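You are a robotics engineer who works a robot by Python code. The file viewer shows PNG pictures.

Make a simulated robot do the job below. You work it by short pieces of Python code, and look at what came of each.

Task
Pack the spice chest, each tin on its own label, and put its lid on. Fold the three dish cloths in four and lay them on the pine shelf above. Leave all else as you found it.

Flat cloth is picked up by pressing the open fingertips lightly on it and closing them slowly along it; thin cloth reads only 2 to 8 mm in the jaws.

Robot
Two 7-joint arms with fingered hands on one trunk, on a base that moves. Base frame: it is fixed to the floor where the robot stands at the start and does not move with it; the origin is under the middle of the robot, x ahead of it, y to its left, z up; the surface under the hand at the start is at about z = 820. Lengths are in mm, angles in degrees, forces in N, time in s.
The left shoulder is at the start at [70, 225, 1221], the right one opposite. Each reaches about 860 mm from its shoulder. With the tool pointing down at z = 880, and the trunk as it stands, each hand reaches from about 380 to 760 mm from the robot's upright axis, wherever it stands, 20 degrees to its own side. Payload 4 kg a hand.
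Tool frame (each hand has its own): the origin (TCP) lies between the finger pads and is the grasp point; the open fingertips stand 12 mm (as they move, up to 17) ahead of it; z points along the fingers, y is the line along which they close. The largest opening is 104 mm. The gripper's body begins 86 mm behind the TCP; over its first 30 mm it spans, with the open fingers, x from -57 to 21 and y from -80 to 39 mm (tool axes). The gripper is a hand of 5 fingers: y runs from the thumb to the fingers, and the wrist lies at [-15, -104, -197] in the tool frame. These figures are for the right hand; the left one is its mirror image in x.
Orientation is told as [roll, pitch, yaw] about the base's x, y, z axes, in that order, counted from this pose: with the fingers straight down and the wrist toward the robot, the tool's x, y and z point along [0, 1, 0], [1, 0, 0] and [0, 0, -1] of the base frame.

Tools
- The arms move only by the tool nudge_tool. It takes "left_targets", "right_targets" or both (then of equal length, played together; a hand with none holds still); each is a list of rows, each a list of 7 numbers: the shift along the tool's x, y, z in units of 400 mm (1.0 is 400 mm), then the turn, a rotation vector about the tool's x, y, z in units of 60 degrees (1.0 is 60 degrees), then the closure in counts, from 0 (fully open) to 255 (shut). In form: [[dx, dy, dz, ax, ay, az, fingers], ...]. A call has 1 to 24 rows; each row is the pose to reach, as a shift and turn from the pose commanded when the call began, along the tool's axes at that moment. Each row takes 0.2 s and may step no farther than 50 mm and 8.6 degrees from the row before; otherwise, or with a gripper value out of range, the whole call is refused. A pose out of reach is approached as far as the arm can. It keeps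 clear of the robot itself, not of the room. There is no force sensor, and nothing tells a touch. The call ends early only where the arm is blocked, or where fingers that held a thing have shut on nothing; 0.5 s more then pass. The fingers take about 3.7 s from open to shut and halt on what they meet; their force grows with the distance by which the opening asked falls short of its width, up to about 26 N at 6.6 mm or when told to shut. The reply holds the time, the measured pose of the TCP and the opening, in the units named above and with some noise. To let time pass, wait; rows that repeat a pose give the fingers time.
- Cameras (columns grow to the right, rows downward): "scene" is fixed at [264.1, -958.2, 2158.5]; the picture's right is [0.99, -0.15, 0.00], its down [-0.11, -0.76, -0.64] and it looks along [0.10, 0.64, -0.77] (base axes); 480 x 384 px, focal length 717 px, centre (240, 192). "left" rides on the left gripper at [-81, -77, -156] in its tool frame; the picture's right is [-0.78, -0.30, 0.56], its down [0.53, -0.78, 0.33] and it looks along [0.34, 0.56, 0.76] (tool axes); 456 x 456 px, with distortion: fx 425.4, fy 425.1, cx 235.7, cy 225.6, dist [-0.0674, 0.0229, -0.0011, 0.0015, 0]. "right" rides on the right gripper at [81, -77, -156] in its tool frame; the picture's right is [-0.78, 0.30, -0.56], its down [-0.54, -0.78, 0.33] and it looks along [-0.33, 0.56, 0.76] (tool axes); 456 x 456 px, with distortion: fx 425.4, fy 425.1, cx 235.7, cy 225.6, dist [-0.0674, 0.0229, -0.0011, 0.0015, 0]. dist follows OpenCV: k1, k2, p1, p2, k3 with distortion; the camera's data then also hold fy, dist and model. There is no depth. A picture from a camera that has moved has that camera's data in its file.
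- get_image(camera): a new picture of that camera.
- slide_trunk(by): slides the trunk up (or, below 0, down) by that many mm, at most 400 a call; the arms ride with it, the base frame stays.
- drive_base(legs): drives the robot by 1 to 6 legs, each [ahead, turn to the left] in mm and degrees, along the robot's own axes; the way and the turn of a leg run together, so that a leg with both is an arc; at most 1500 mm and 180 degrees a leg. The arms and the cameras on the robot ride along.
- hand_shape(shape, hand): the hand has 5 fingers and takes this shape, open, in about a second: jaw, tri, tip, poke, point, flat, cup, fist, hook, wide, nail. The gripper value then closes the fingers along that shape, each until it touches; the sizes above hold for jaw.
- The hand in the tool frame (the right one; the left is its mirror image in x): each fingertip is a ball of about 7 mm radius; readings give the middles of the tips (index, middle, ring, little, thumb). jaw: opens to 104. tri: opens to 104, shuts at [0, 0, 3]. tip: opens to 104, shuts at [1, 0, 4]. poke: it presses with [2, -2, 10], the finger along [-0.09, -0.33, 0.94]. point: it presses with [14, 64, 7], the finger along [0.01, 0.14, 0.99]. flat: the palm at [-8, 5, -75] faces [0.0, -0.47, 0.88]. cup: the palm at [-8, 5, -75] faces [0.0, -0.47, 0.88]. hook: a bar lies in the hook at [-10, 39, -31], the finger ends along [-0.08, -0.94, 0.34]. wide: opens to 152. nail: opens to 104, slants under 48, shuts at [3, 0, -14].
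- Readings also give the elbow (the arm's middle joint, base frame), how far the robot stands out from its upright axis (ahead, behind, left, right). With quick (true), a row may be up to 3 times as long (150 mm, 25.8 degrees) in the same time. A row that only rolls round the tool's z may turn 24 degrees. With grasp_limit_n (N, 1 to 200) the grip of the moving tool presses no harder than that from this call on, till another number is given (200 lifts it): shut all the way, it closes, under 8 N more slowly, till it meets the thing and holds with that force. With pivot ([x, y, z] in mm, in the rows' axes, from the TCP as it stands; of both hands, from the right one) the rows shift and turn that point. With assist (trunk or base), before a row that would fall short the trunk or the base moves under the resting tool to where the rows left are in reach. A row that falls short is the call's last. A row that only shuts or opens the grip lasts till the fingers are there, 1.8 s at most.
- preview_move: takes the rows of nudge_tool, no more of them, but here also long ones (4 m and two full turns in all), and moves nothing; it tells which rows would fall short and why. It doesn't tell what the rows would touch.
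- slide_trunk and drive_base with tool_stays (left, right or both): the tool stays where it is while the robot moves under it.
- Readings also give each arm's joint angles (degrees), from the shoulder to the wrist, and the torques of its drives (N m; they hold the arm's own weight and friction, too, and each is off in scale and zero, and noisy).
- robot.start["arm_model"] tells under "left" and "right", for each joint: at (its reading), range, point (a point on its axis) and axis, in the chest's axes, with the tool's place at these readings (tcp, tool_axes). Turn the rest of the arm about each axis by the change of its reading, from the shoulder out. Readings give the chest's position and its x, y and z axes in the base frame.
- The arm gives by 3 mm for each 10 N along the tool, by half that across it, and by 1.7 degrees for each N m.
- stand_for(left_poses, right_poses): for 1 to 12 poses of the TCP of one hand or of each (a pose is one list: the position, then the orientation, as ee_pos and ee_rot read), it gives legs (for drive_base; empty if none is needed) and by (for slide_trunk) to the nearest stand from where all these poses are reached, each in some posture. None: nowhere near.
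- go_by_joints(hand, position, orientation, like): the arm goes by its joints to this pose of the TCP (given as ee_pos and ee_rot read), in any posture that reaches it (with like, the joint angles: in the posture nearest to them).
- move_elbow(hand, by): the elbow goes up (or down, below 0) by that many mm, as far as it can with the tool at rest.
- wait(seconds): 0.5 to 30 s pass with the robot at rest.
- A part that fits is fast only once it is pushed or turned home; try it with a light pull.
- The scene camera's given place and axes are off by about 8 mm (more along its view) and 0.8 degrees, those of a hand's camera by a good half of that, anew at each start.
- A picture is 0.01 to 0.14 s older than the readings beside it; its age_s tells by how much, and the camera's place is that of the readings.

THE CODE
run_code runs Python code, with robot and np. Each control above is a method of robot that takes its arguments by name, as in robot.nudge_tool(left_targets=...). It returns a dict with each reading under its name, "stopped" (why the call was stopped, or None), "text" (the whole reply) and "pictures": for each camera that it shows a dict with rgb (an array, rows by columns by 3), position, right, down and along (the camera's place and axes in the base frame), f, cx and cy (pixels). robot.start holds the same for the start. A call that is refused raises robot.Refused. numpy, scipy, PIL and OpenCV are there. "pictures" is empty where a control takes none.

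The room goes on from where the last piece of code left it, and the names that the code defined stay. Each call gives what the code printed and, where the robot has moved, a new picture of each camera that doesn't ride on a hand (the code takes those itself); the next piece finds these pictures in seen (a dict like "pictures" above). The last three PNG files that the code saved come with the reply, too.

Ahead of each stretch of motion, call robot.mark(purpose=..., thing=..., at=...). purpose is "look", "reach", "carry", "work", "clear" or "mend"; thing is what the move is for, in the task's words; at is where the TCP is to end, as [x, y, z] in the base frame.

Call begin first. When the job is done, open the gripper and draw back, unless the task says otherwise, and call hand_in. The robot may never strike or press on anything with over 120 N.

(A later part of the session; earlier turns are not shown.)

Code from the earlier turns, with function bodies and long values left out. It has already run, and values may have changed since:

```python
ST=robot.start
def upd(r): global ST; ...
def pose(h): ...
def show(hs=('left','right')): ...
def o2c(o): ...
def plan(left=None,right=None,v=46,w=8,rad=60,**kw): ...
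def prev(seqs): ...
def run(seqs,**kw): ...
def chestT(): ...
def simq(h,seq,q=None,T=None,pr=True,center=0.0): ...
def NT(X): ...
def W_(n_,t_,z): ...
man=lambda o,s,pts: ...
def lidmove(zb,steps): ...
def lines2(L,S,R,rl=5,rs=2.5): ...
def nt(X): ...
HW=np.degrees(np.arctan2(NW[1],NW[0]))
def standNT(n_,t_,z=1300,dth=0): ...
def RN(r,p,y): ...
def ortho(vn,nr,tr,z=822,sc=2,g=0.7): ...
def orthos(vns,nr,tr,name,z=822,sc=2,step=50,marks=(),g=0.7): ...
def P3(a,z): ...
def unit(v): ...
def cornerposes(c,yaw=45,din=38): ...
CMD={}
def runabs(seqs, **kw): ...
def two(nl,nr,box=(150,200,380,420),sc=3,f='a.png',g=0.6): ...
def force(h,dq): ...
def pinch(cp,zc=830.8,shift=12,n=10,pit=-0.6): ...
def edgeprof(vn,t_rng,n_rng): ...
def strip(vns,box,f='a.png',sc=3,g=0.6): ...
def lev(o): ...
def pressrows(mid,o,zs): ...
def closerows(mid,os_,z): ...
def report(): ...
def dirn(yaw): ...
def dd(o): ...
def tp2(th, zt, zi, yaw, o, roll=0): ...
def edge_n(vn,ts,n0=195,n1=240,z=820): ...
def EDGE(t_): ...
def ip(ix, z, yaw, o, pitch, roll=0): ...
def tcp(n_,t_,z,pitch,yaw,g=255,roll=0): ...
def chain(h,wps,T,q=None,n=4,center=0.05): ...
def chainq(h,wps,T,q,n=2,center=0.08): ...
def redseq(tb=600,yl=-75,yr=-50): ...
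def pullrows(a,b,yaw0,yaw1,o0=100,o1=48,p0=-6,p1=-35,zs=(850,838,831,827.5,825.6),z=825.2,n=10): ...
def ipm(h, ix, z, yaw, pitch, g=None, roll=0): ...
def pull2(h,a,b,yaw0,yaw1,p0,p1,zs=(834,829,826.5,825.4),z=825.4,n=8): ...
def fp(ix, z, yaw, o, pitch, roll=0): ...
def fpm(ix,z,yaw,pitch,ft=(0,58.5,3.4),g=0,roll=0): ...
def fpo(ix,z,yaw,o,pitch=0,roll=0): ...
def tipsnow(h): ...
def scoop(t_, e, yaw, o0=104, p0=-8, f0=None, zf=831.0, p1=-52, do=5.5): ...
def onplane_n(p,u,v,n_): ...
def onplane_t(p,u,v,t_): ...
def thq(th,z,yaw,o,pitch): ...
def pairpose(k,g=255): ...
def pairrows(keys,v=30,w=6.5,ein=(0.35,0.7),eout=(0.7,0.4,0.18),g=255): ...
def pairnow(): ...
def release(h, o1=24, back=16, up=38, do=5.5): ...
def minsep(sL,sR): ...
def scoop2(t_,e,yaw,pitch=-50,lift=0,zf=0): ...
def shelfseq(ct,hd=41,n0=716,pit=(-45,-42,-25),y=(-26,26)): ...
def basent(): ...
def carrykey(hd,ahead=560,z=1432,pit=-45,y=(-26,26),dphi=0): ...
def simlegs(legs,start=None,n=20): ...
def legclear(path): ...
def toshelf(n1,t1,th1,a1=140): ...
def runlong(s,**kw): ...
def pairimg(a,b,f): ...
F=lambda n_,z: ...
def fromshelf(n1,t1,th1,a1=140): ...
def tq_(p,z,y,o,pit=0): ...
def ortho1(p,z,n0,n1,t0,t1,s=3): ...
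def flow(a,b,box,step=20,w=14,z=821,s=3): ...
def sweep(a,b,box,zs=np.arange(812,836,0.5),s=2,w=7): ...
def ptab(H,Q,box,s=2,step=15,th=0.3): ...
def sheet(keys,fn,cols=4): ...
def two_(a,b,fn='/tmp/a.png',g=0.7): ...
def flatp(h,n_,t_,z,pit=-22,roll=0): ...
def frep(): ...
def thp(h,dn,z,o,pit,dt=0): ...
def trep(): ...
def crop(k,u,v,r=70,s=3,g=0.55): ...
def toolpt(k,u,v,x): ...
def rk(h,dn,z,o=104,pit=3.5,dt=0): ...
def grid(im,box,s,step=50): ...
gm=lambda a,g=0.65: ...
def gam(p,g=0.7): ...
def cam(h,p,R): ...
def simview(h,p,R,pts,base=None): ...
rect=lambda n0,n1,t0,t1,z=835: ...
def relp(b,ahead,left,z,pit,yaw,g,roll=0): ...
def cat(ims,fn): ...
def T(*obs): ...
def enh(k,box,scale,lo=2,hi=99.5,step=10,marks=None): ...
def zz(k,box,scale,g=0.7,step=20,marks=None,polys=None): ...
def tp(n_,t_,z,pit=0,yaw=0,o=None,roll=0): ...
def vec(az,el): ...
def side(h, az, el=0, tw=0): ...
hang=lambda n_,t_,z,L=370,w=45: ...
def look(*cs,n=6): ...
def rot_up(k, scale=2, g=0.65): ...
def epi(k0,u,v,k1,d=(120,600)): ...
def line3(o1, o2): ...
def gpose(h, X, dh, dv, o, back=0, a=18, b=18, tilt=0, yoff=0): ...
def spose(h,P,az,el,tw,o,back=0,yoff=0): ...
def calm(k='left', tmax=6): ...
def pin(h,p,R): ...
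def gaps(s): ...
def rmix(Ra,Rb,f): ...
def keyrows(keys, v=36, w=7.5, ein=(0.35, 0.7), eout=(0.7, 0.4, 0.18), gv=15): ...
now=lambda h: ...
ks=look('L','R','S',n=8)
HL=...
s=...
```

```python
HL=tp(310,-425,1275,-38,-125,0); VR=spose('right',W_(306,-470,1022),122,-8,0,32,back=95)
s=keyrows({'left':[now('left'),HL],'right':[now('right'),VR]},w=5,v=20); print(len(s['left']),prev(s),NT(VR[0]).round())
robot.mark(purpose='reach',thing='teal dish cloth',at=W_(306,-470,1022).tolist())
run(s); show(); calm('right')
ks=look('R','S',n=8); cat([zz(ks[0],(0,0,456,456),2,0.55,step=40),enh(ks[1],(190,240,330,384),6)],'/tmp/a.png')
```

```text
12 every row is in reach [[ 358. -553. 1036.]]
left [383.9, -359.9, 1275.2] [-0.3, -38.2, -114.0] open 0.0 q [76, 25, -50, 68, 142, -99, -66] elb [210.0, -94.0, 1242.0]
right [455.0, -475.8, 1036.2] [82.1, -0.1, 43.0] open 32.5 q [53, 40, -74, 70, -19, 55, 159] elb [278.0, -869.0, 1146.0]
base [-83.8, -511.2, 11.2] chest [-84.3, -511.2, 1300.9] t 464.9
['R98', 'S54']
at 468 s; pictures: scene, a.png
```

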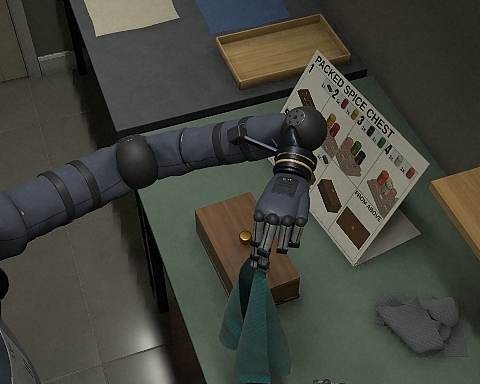

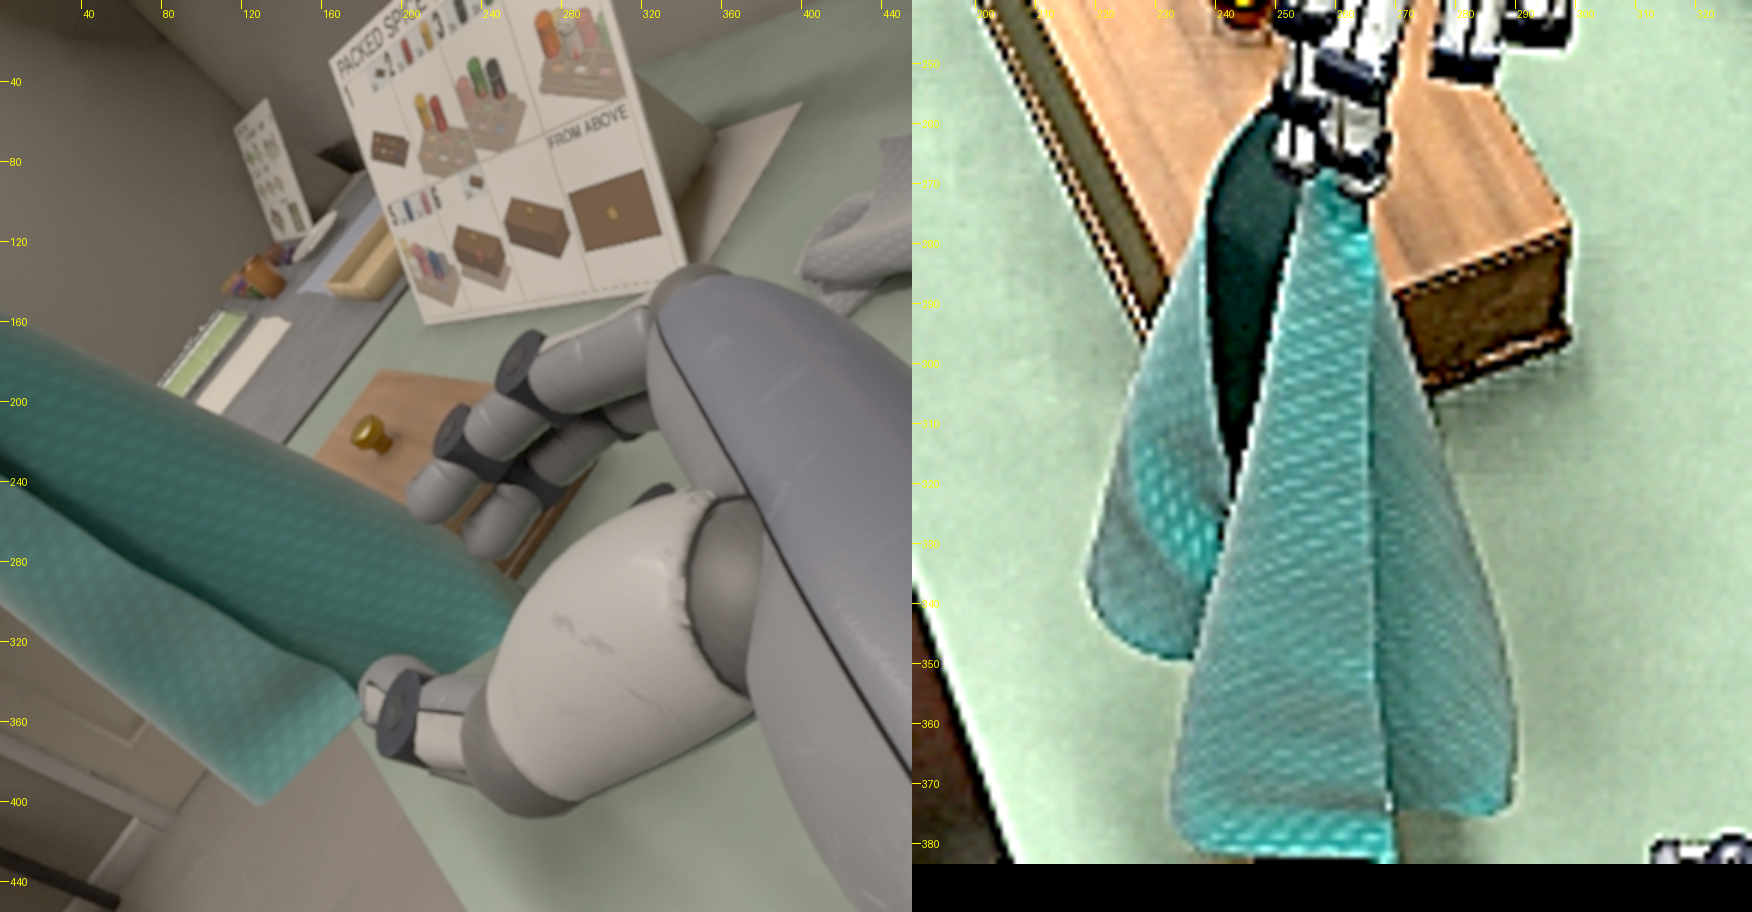

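```python
cat([enh('R98',(80,280,220,420),7,step=10),enh('S54',(225,335,300,384),12,step=5)],'/tmp/a.png')
print(T(('R98',182,352),('S54',270,383)),T(('R98',130,402),('S54',235,379)),T(('R98',165,338),('S54',269,374)),T(('R98',100,305),('S54',266.5,345)))
d1=line3(('R98',(182,352),(145,388)),('S54',(270,383),(245,382.5)))
d2=line3(('R98',(182,352),(100,305)),('S54',(270,383),(266.5,345)))
```

```text
(array([ 309.9, -487.1,  995.3]), array([0.5, 0.5])) (array([ 255.8, -456.2,  986.8]), array([0.3, 0.3])) (array([ 310.8, -476.2, 1005.8]), array([1.1, 1.1])) (array([ 309.1, -447.6, 1047.5]), array([10., 10.]))
dir [-0.92  0.39 -0.08] az 157 el -4 sin 0.52
dir [-0.04  0.1   0.99] az 113 el 84 sin 0.51
at 468 s; pictures: a.png
```

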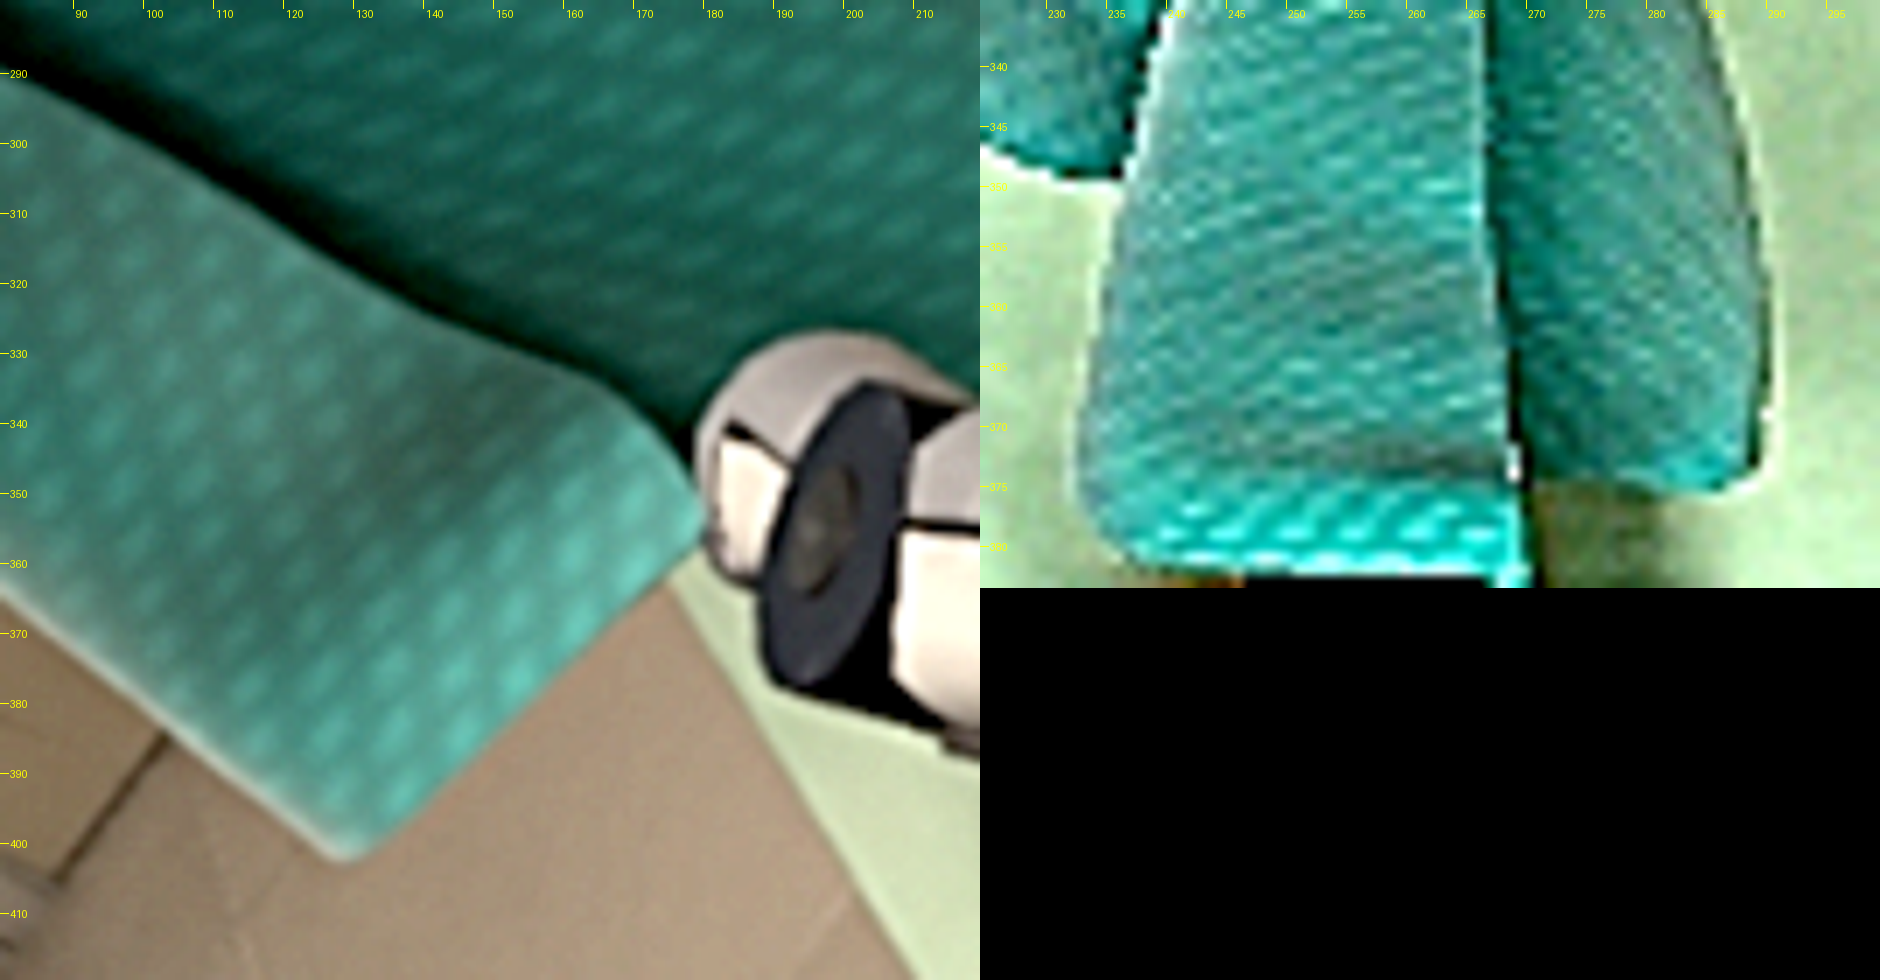

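```python
P=W_(294,-466.5,1013); ori=(135,-6,5)
s=plan(right=[spose('right',P,*ori,32,back=48,yoff=-5)+(25,),spose('right',P,*ori,30,yoff=-2)],v=22,w=5); print(len(s['right']),prev(s))
robot.mark(purpose='reach',thing='teal dish cloth',at=P.tolist())
run(s); CMD['right']=s['right'][-1][:2]; show(['right'])
ks=look('R','S',n=5); cat([enh(ks[0],(110,220,290,400),5,step=10),enh(ks[1],(225,320,305,384),11,step=5)],'/tmp/a.png')
```

```text
8 every row is in reach
right [380.7, -402.5, 1013.4] [83.9, -4.7, 56.1] open 31.1 q [51, 29, -76, 67, -21, 60, 153] elb [285.0, -812.0, 1116.0]
base [-83.8, -511.2, 11.2] chest [-84.4, -511.1, 1300.9] t 469.5
['R99', 'S55']
at 471 s; pictures: scene, a.png
```

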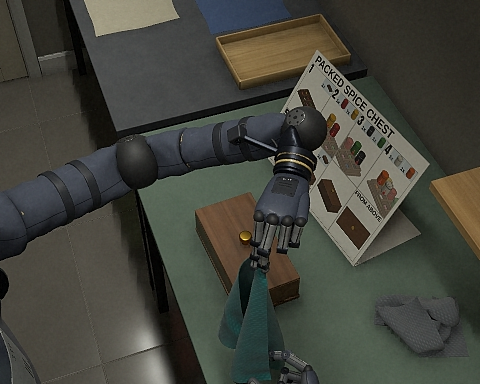

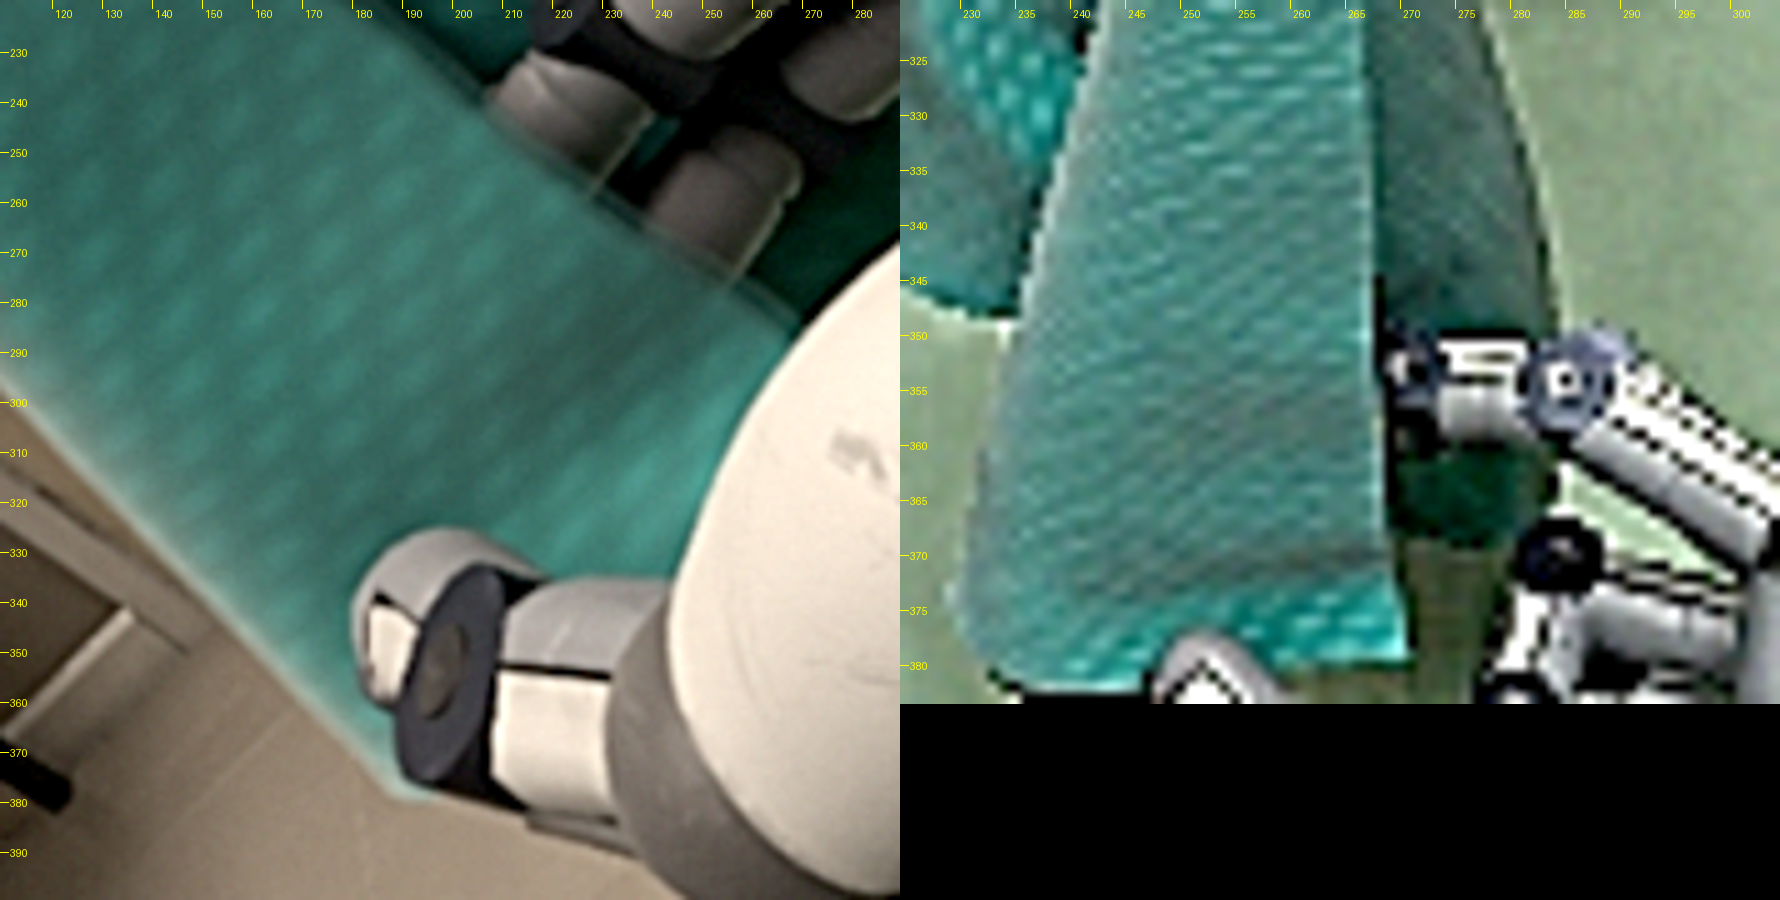

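```python
p0_,R=CMD['right']
rows=[(p0_+R@[0,y,z],R,o2c(o)) for y,z,o in [(0,0,24),(-0.5,0,18),(-1,0,12),(-1.5,0,6),(-2,0,0),(-2,0,0)]]
runabs({'right':rows},grasp_limit_n=14); print(ST['right_opening'],ST['right_fingertips'])
ks=look('R','S',n=5); cat([enh(ks[0],(110,220,290,400),5,step=10),enh(ks[1],(225,320,305,384),11,step=5)],'/tmp/a.png')
print('span',np.linalg.norm(pin('left',*pose('left'))-pin('right',*pose('right'))).round(1))
def hp(n_,t_,z,pit,yaw,g=255,roll=0): R=RN(roll,pit,yaw); return (W_(n_,t_,z)-R@[0,-1.5,4.],R,g)
def Sseq(tb,yl=-30,yr=68):
    K=[('top',tb,1135,-25,-15),('out',tb-190,928,-20,-15),('end',tb-15,836,-10,0)]
    return [[(nm,hp(223,t_,z,pl,yl)) for nm,t_,z,pl,pr in K],[(nm,hp(481,t_,z,pr,yr)) for nm,t_,z,pl,pr in K]]
qL=np.array([40,40,-60,110,20,-70,60.]); qR=np.array([60,35,-70,80,70,-50,0.])
res=[]
for bn in (-178,-220,-260):
  for bt in (-486,-560,-630):
    for th in (0,15,30):
        Tt=standNT(bn,bt,1300,th); SL,SR=Sseq(-465); a=chainq('left',SL,Tt,qL); b=chainq('right',SR,Tt,qR); res.append((min(a[0],b[0]),bn,bt,th,a,b))
for r in sorted(res,reverse=True)[:14]: print(r)
print([r for r in res if r[1]==-178 and r[2]==-486])
```

```text
0.0 [[9.8, 2.8, 4.5], [-7.3, 2.7, 5.3], [-25.3, -6.6, -62.1], [-36.0, -6.8, -67.9], [1.0, -6.9, 4.0]]
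['R100', 'S56']
span 261.3
(25, -220, -630, 30, (25, 'out'), (26, 'end'))
(19, -178, -630, 30, (19, 'top'), (41, 'end'))
(18, -178, -560, 30, (18, 'out'), (38, 'out'))
(15, -220, -486, 15, (15, 'out'), (17, 'end'))
(14, -220, -560, 30, (14, 'out'), (36, 'end'))
(12, -178, -486, 15, (12, 'top'), (37, 'end'))
(11, -260, -560, 30, (11, 'out'), (17, 'end'))
(7, -178, -560, 15, (7, 'top'), (29, 'end'))
(7, -178, -630, 15, (7, 'top'), (14, 'end'))
(6, -178, -486, 30, (6, 'out'), (16, 'out'))
(3, -220, -486, 30, (3, 'out'), (31, 'out'))
(2, -220, -560, 15, (16, 'top'), (2, 'end'))
(-3, -260, -630, 30, (21, 'out'), (-3, 'end'))
(-11, -260, -486, 30, (-11, 'out'), (25, 'end'))
[(-16, -178, -486, 0, (-16, 'top'), (2, 'end')), (12, -178, -486, 15, (12, 'top'), (37, 'end')), (6, -178, -486, 30, (6, 'out'), (16, 'out'))]
at 477 s; pictures: scene, a.png
```

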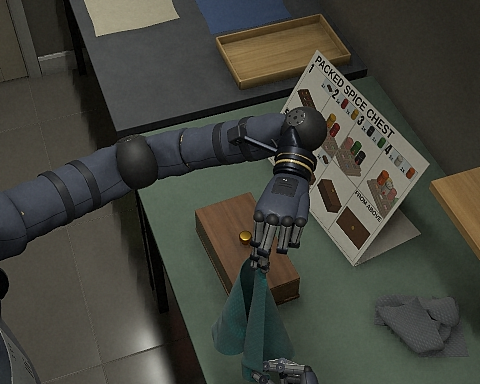

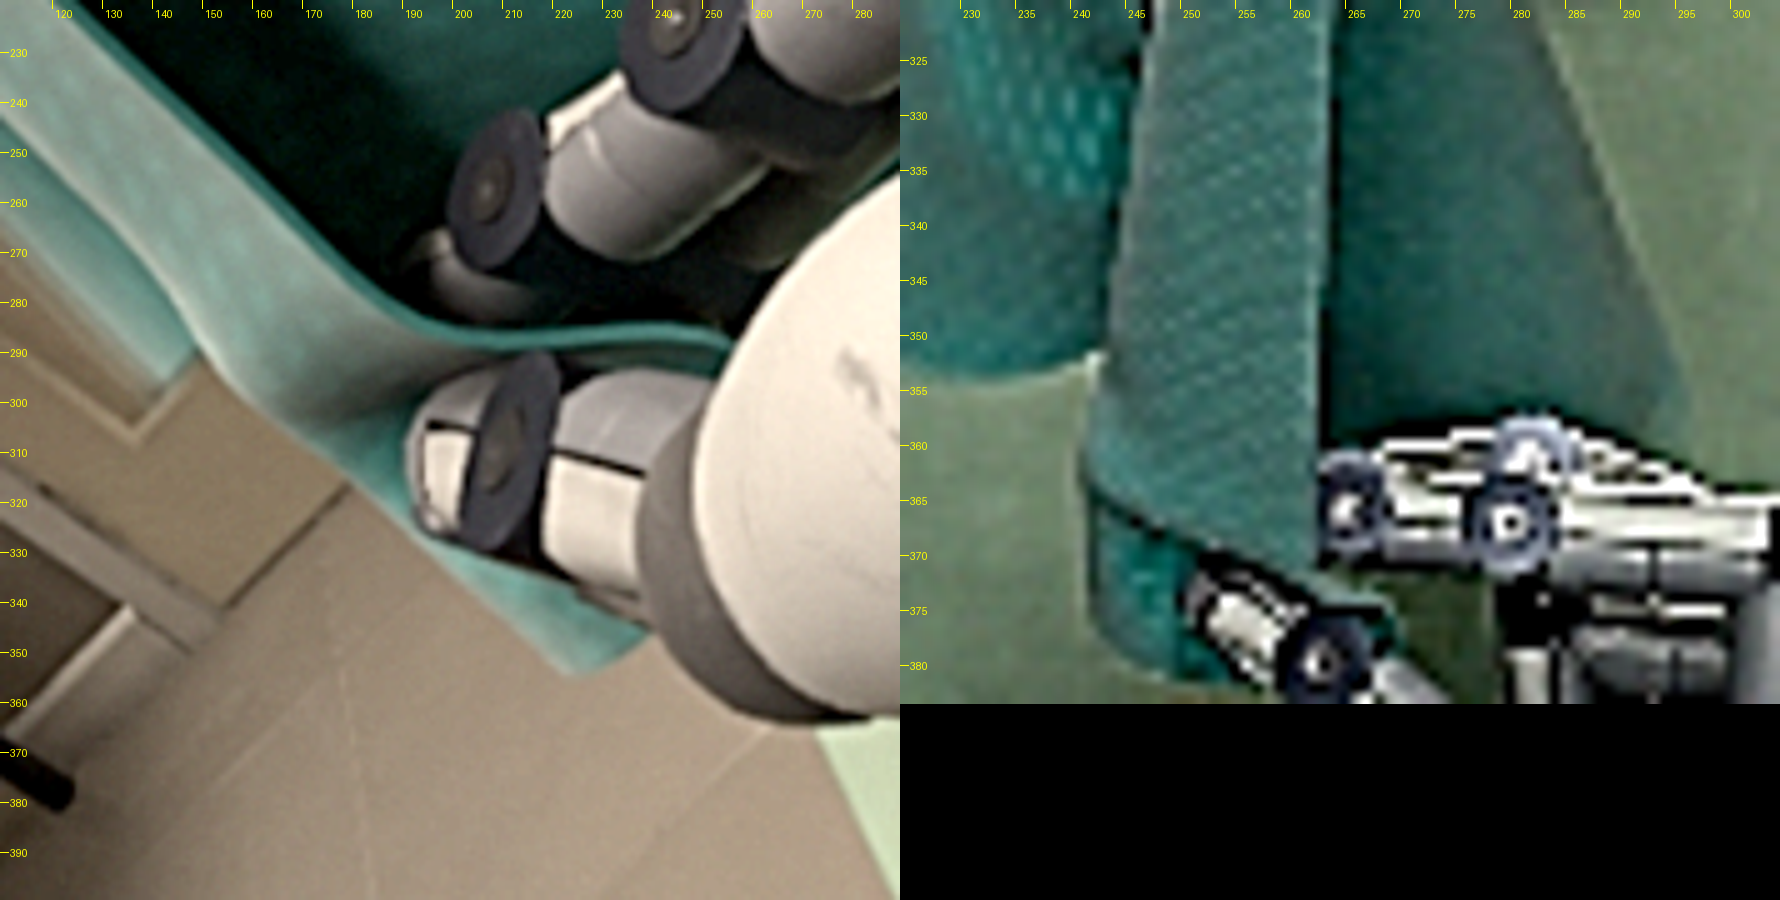

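```python
def hemkey(c,beta,el,half,RL,RRr):
    d=vec(beta,el)*half; c=W_(*c); return (c-d-RL@[0,-1.5,4.],RL,255),(c+d-RRr@[0,-1.5,4.],RRr,255)
k1=hemkey((325,-530,1160),-48,-45,127,RN(0,-38,-105),rmix(pose('right')[1],RN(0,-12,50),0.5))
k2=hemkey((375,-610,1165),-38,-3,128,RN(0,-35,-65),RN(0,-15,52))
s=keyrows({'left':[now('left'),k1[0],k2[0]],'right':[now('right'),k1[1],k2[1]]},v=26,w=6); print(len(s['left']),gaps(s),minsep(s['left'],s['right'])); print(prev(s))
for h in s: _=simq(h,s[h],pr=False); print(h,[x[0].round().astype(int).tolist() for x in _[::6]+_[-1:]],round(max(x[2] for x in _)))
```

```text
17 [260, 257, 255, 253, 253, 253, 253, 254, 254, 253, 252, 252, 252, 253, 254, 255, 256] [222, 221, 219, 218, 219, 220, 221, 220, 216, 212, 202, 192, 183, 175, 170, 168, 167]
every row is in reach
left [[76, 26, -50, 70, 142, -98, -65], [68, 37, -50, 95, 136, -72, -54], [70, 46, -66, 120, 99, -33, -16], [68, 43, -70, 126, 55, -34, 25]] 0
right [[52, 30, -76, 68, -22, 59, 153], [69, 43, -80, 75, -39, 56, 154], [85, 50, -83, 79, -60, 51, 150], [89, 51, -84, 81, -68, 48, 149]] 0
at 477 s; pictures: scene
```

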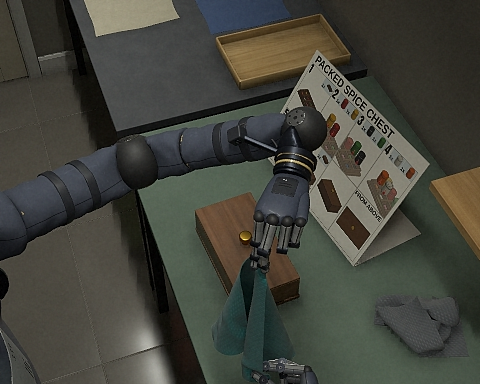

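```python
qe={h:simq(h,s[h],pr=False)[-1][0] for h in s}
for th,yr in ((18,68),(18,78),(22,78)):
    Tt=standNT(-203,-490,1300,th); SL,SR=Sseq(-465,-25,yr); print(th,yr); chain('right',SR,Tt,qe['right'],center=0.02)
    if yr==78: chain('left',SL,Tt,qe['left'],center=0.02)
robot.mark(purpose='work',thing='teal dish cloth',at=k2[1][0].tolist())
run(s); show(); calm('right')
ks=look('L','R','S',n=4); two_(ks[0],ks[1],g=0.55)
```

```text
18 68
r top      [ 481. -465. 1139.] q [89, 49, -88, 82, -70, 43, 153] marg 18 elb [ 225. -837. 1296.] wr [ 438. -611. 1303.]  0 0
r out      [ 481. -655.  932.] q [57, 60, -76, 66, -43, 42, 102] marg 64 elb [ 165. -899. 1206.] wr [ 438. -801. 1096.]  0 0
r end      [ 482. -479.  840.] q [66, 31, -96, 51, -65, 33, 131] marg 40 elb [ 234. -745. 1179.] wr [ 456. -581. 1037.]  0 0
18 78
r top      [ 481. -465. 1139.] q [86, 46, -83, 74, -61, 51, 136] marg 35 elb [ 232. -822. 1285.] wr [ 464. -616. 1303.]  0 0
r out      [ 481. -655.  932.] q [58, 56, -74, 57, -43, 55, 93] marg 54 elb [ 180. -877. 1198.] wr [ 464. -806. 1096.]  0 0
r end      [ 481. -479.  840.] q [64, 28, -88, 43, -62, 43, 115] marg 41 elb [ 232. -728. 1167.] wr [ 474. -584. 1037.]  0 0
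l top      [ 223. -465. 1139.] q [63, 17, -73, 131, 21, -80, 57] marg 12 elb [  42.  -89. 1158.] wr [  68. -376. 1274.]  0 0
l out      [ 223. -655.  932.] q [41, -11, -92, 91, -7, -67, 64] marg 12 elb [  20. -267. 1059.] wr [  79. -571. 1082.]  0 0
l end      [ 224. -480.  840.] q [40, 14, -88, 98, 3, -54, 55] marg 37 elb [ -27. -130. 1051.] wr [ 106. -409. 1016.]  0 0
22 78
r top      [ 481. -465. 1139.] q [86, 53, -83, 78, -61, 50, 138] marg 34 elb [ 237. -828. 1286.] wr [ 464. -616. 1303.]  0 0
r out      [ 481. -655.  932.] q [56, 62, -75, 61, -38, 53, 91] marg 58 elb [ 185. -882. 1209.] wr [ 464. -806. 1096.]  0 0
r end      [ 481. -479.  840.] q [63, 35, -90, 50, -61, 40, 117] marg 48 elb [ 244. -741. 1174.] wr [ 474. -584. 1037.]  0 0
l top      [ 223. -465. 1139.] q [63, 14, -74, 128, 22, -77, 55] marg 15 elb [  27.  -90. 1159.] wr [  68. -376. 1274.]  0 0
l out      [ 223. -655.  932.] q [41, -14, -94, 88, -6, -64, 62] marg 8 elb [   5. -270. 1061.] wr [  79. -571. 1082.]  0 0
l end      [ 224. -480.  840.] q [40, 11, -89, 95, 5, -53, 52] marg 33 elb [ -41. -137. 1050.] wr [ 106. -409. 1016.]  0 0
left [369.5, -469.4, 1176.2] [0.3, -35.3, -54.4] open 0.0 q [66, 42, -67, 126, 56, -36, 23] elb [134.0, -28.0, 1200.0]
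right [596.5, -587.2, 1162.9] [-0.1, -15.2, 63.1] open 0.0 q [89, 51, -84, 81, -68, 48, 149] elb [293.0, -916.0, 1298.0]
base [-83.8, -511.2, 11.2] chest [-84.2, -511.3, 1300.3] t 480.9
['L112', 'R101', 'S57']
at 482 s; pictures: scene, a.png
```

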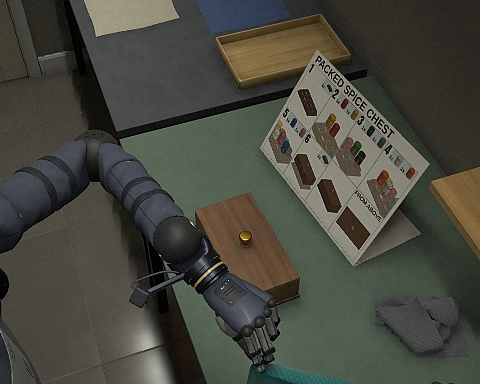

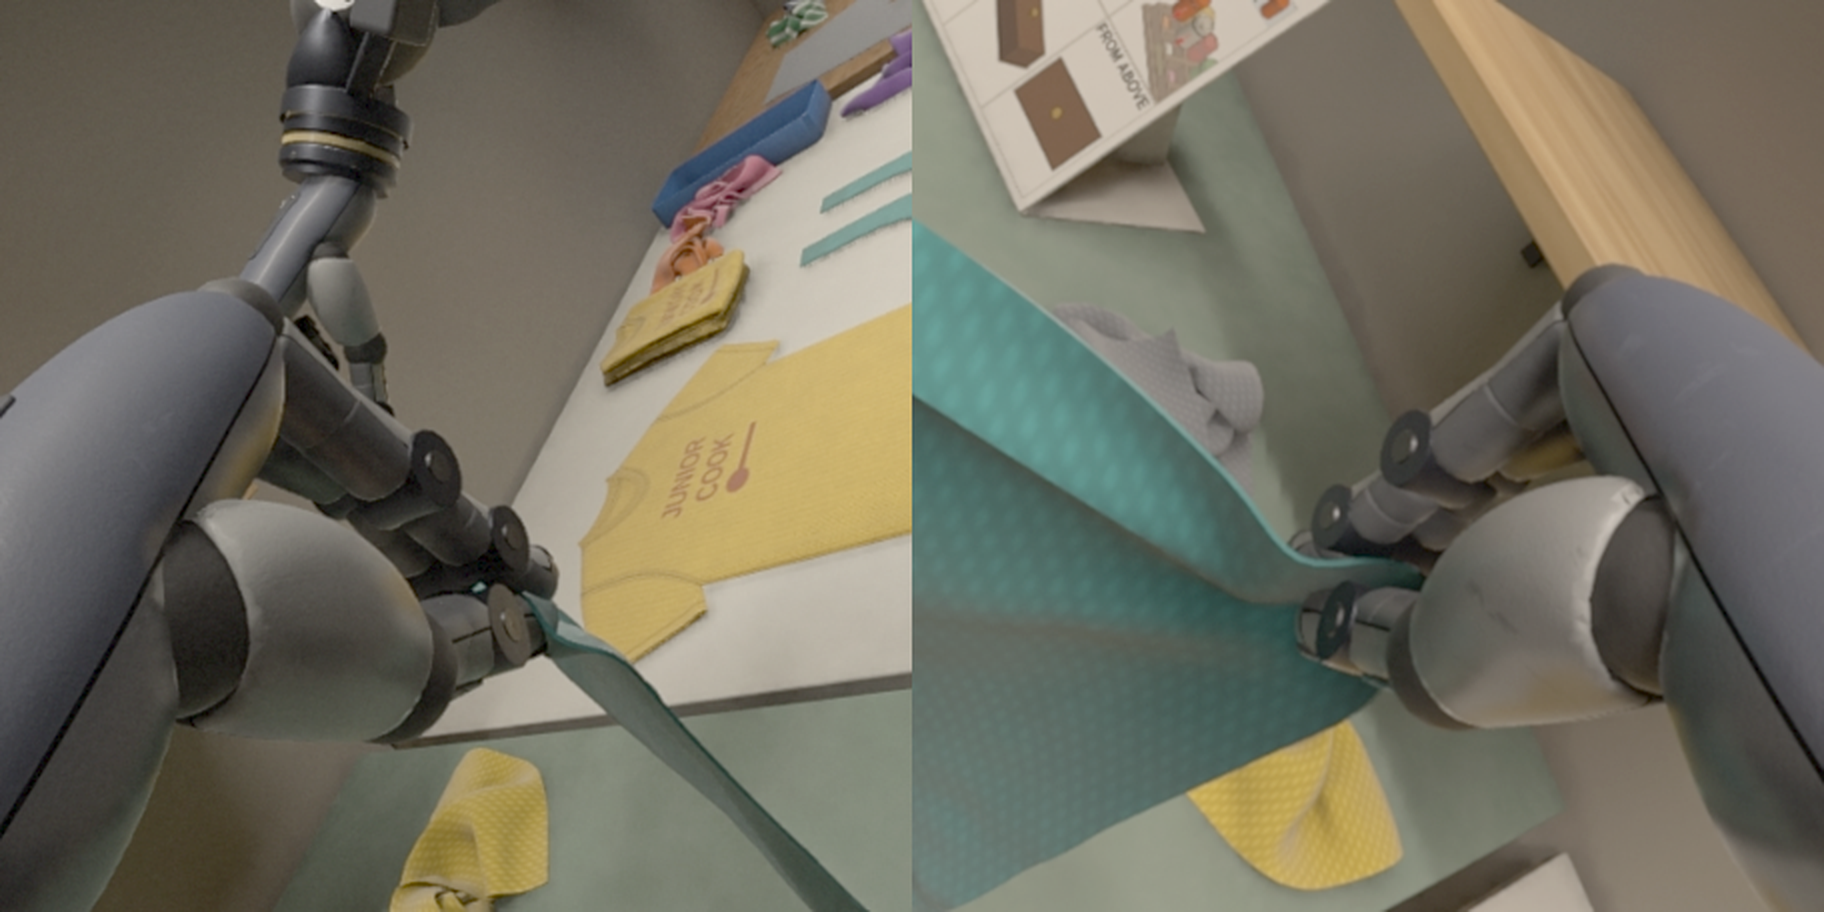

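```python
robot.mark(purpose='carry',thing='teal dish cloth',at=W_(223,-465,1135).tolist())
upd(robot.drive_base(legs=[[-25,17]])); print(np.round(basent(),1),[NT(pin(h,*pose(h)))[0].round() for h in ('left','right')])
TB=-462
s=keyrows({'left':[now('left'),hp(223,TB,1140,-25,-28)],'right':[now('right'),hp(484,TB,1140,-12,78)]},v=20,w=5); print(len(s['left']),gaps(s),prev(s))
run(s); show(); calm('right')
ks=look('L','R','S',n=4); two_(ks[0],ks[1],g=0.55); cat([zz(ks[2],(170,220,420,384),6,step=20)],'/tmp/b.png')
```

```text
[-204.8 -491.8   17.8] [array([ 243., -399., 1172.]), array([ 481., -492., 1159.])]
8 [255, 254, 253, 254, 256, 259, 260, 261] every row is in reach
left [307.0, -411.7, 1144.2] [-0.1, -25.2, -17.1] open 0.0 q [61, 19, -70, 132, 24, -77, 53] elb [52.0, -74.0, 1153.0]
right [562.1, -362.9, 1143.7] [0.2, -11.9, 88.7] open 0.0 q [87, 43, -82, 71, -64, 55, 138] elb [384.0, -750.0, 1291.0]
base [-108.7, -521.6, 28.6] chest [-107.9, -519.7, 1300.3] t 486.4
['L113', 'R102', 'S58']
at 488 s; pictures: scene, a.png, b.png
```

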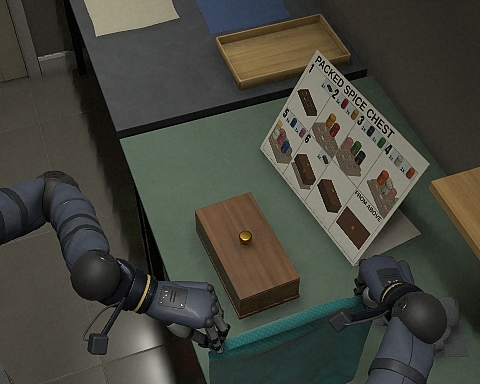

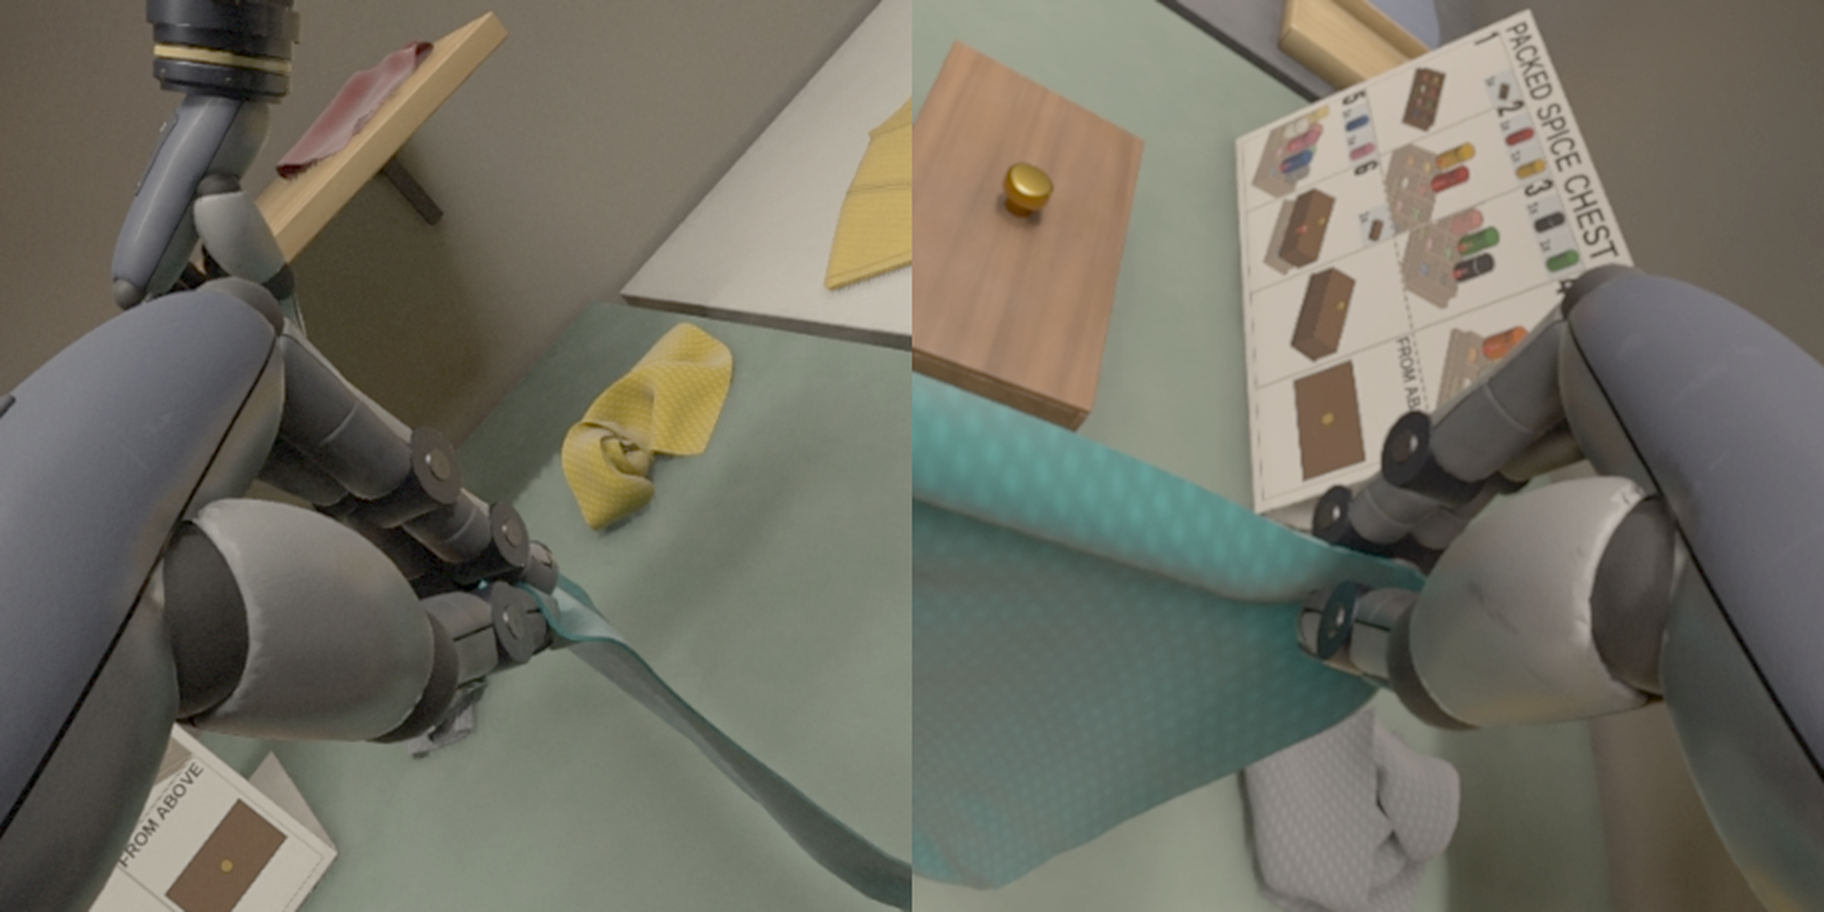

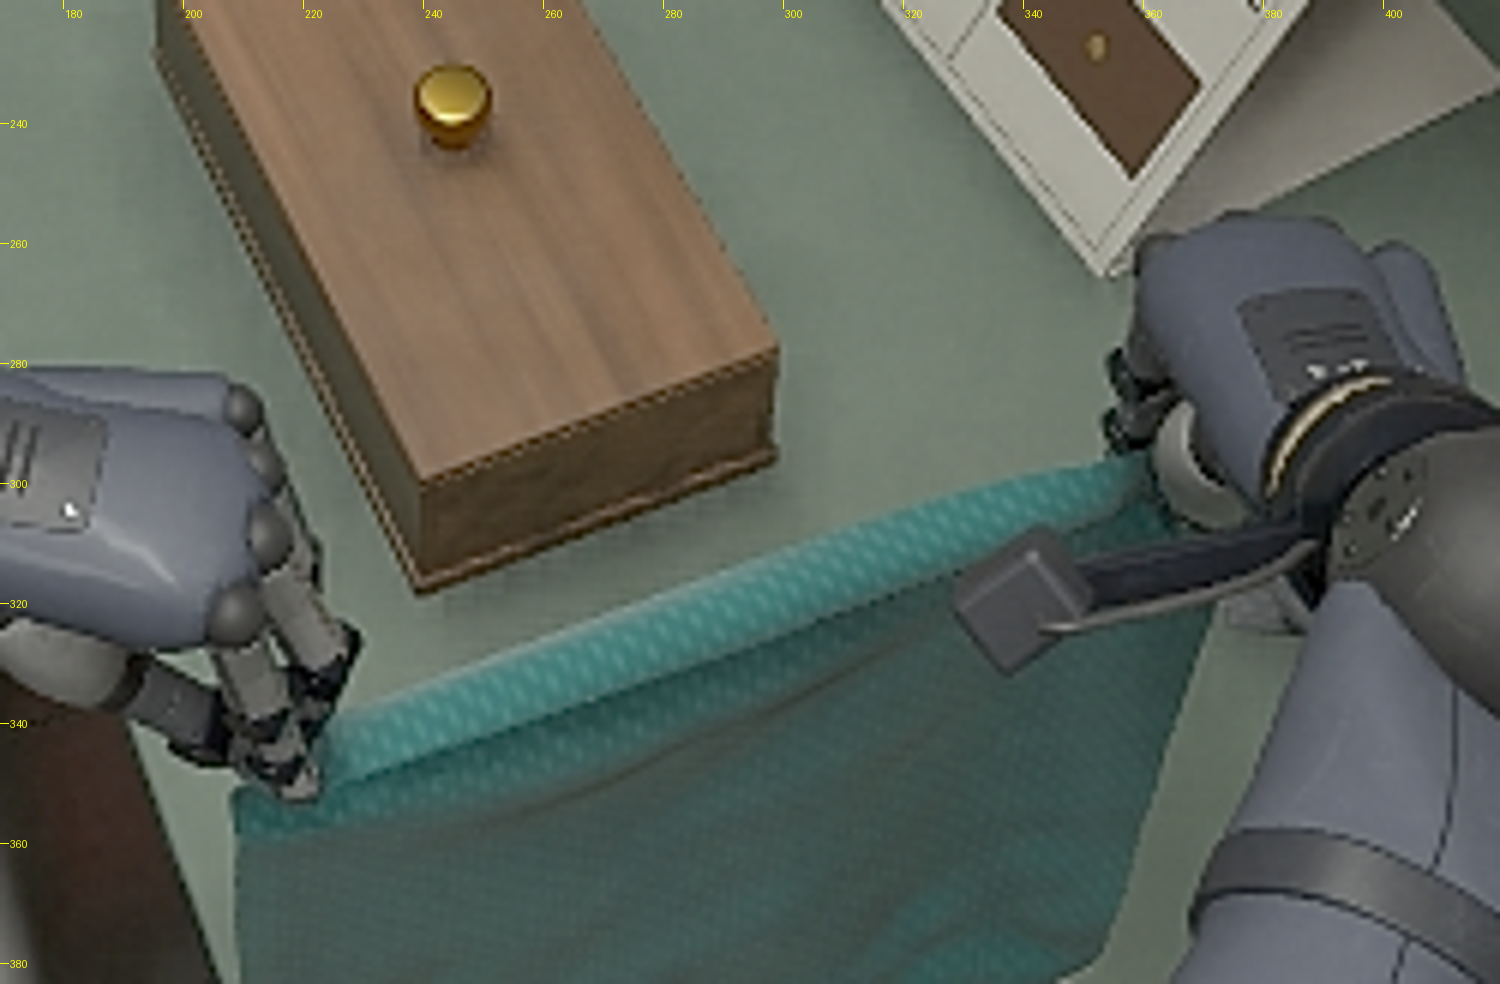

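```python
show()
```

```text
left [307.0, -411.7, 1144.2] [-0.1, -25.2, -17.1] open 0.0 q [61, 19, -70, 132, 24, -77, 53] elb [52.0, -74.0, 1153.0]
right [562.1, -362.9, 1143.7] [0.2, -11.9, 88.7] open 0.0 q [87, 43, -82, 71, -64, 55, 138] elb [384.0, -750.0, 1291.0]
base [-108.7, -521.6, 28.6] chest [-107.9, -519.7, 1300.3] t 486.4
at 488 s; pictures: none, as the robot has not moved
```

```python
look('S','L','R')
```

```text
['S59', 'L114', 'R103']
at 488 s; pictures: none, as the robot has not moved
```

```python
two_('L114','R103')
cat([zz('S59',(180,100,480,384),3)],'/tmp/b.png')
for h in ('left','right'): print(h,NT(pin(h,*pose(h))),HW)
```

```text
left [[ 224.41389916 -462.25032665 1139.94202837]] 10.837910446201164
right [[ 483.68848264 -462.74496046 1139.47668163]] 10.837910446201164
at 488 s; pictures: a.png, b.png
```

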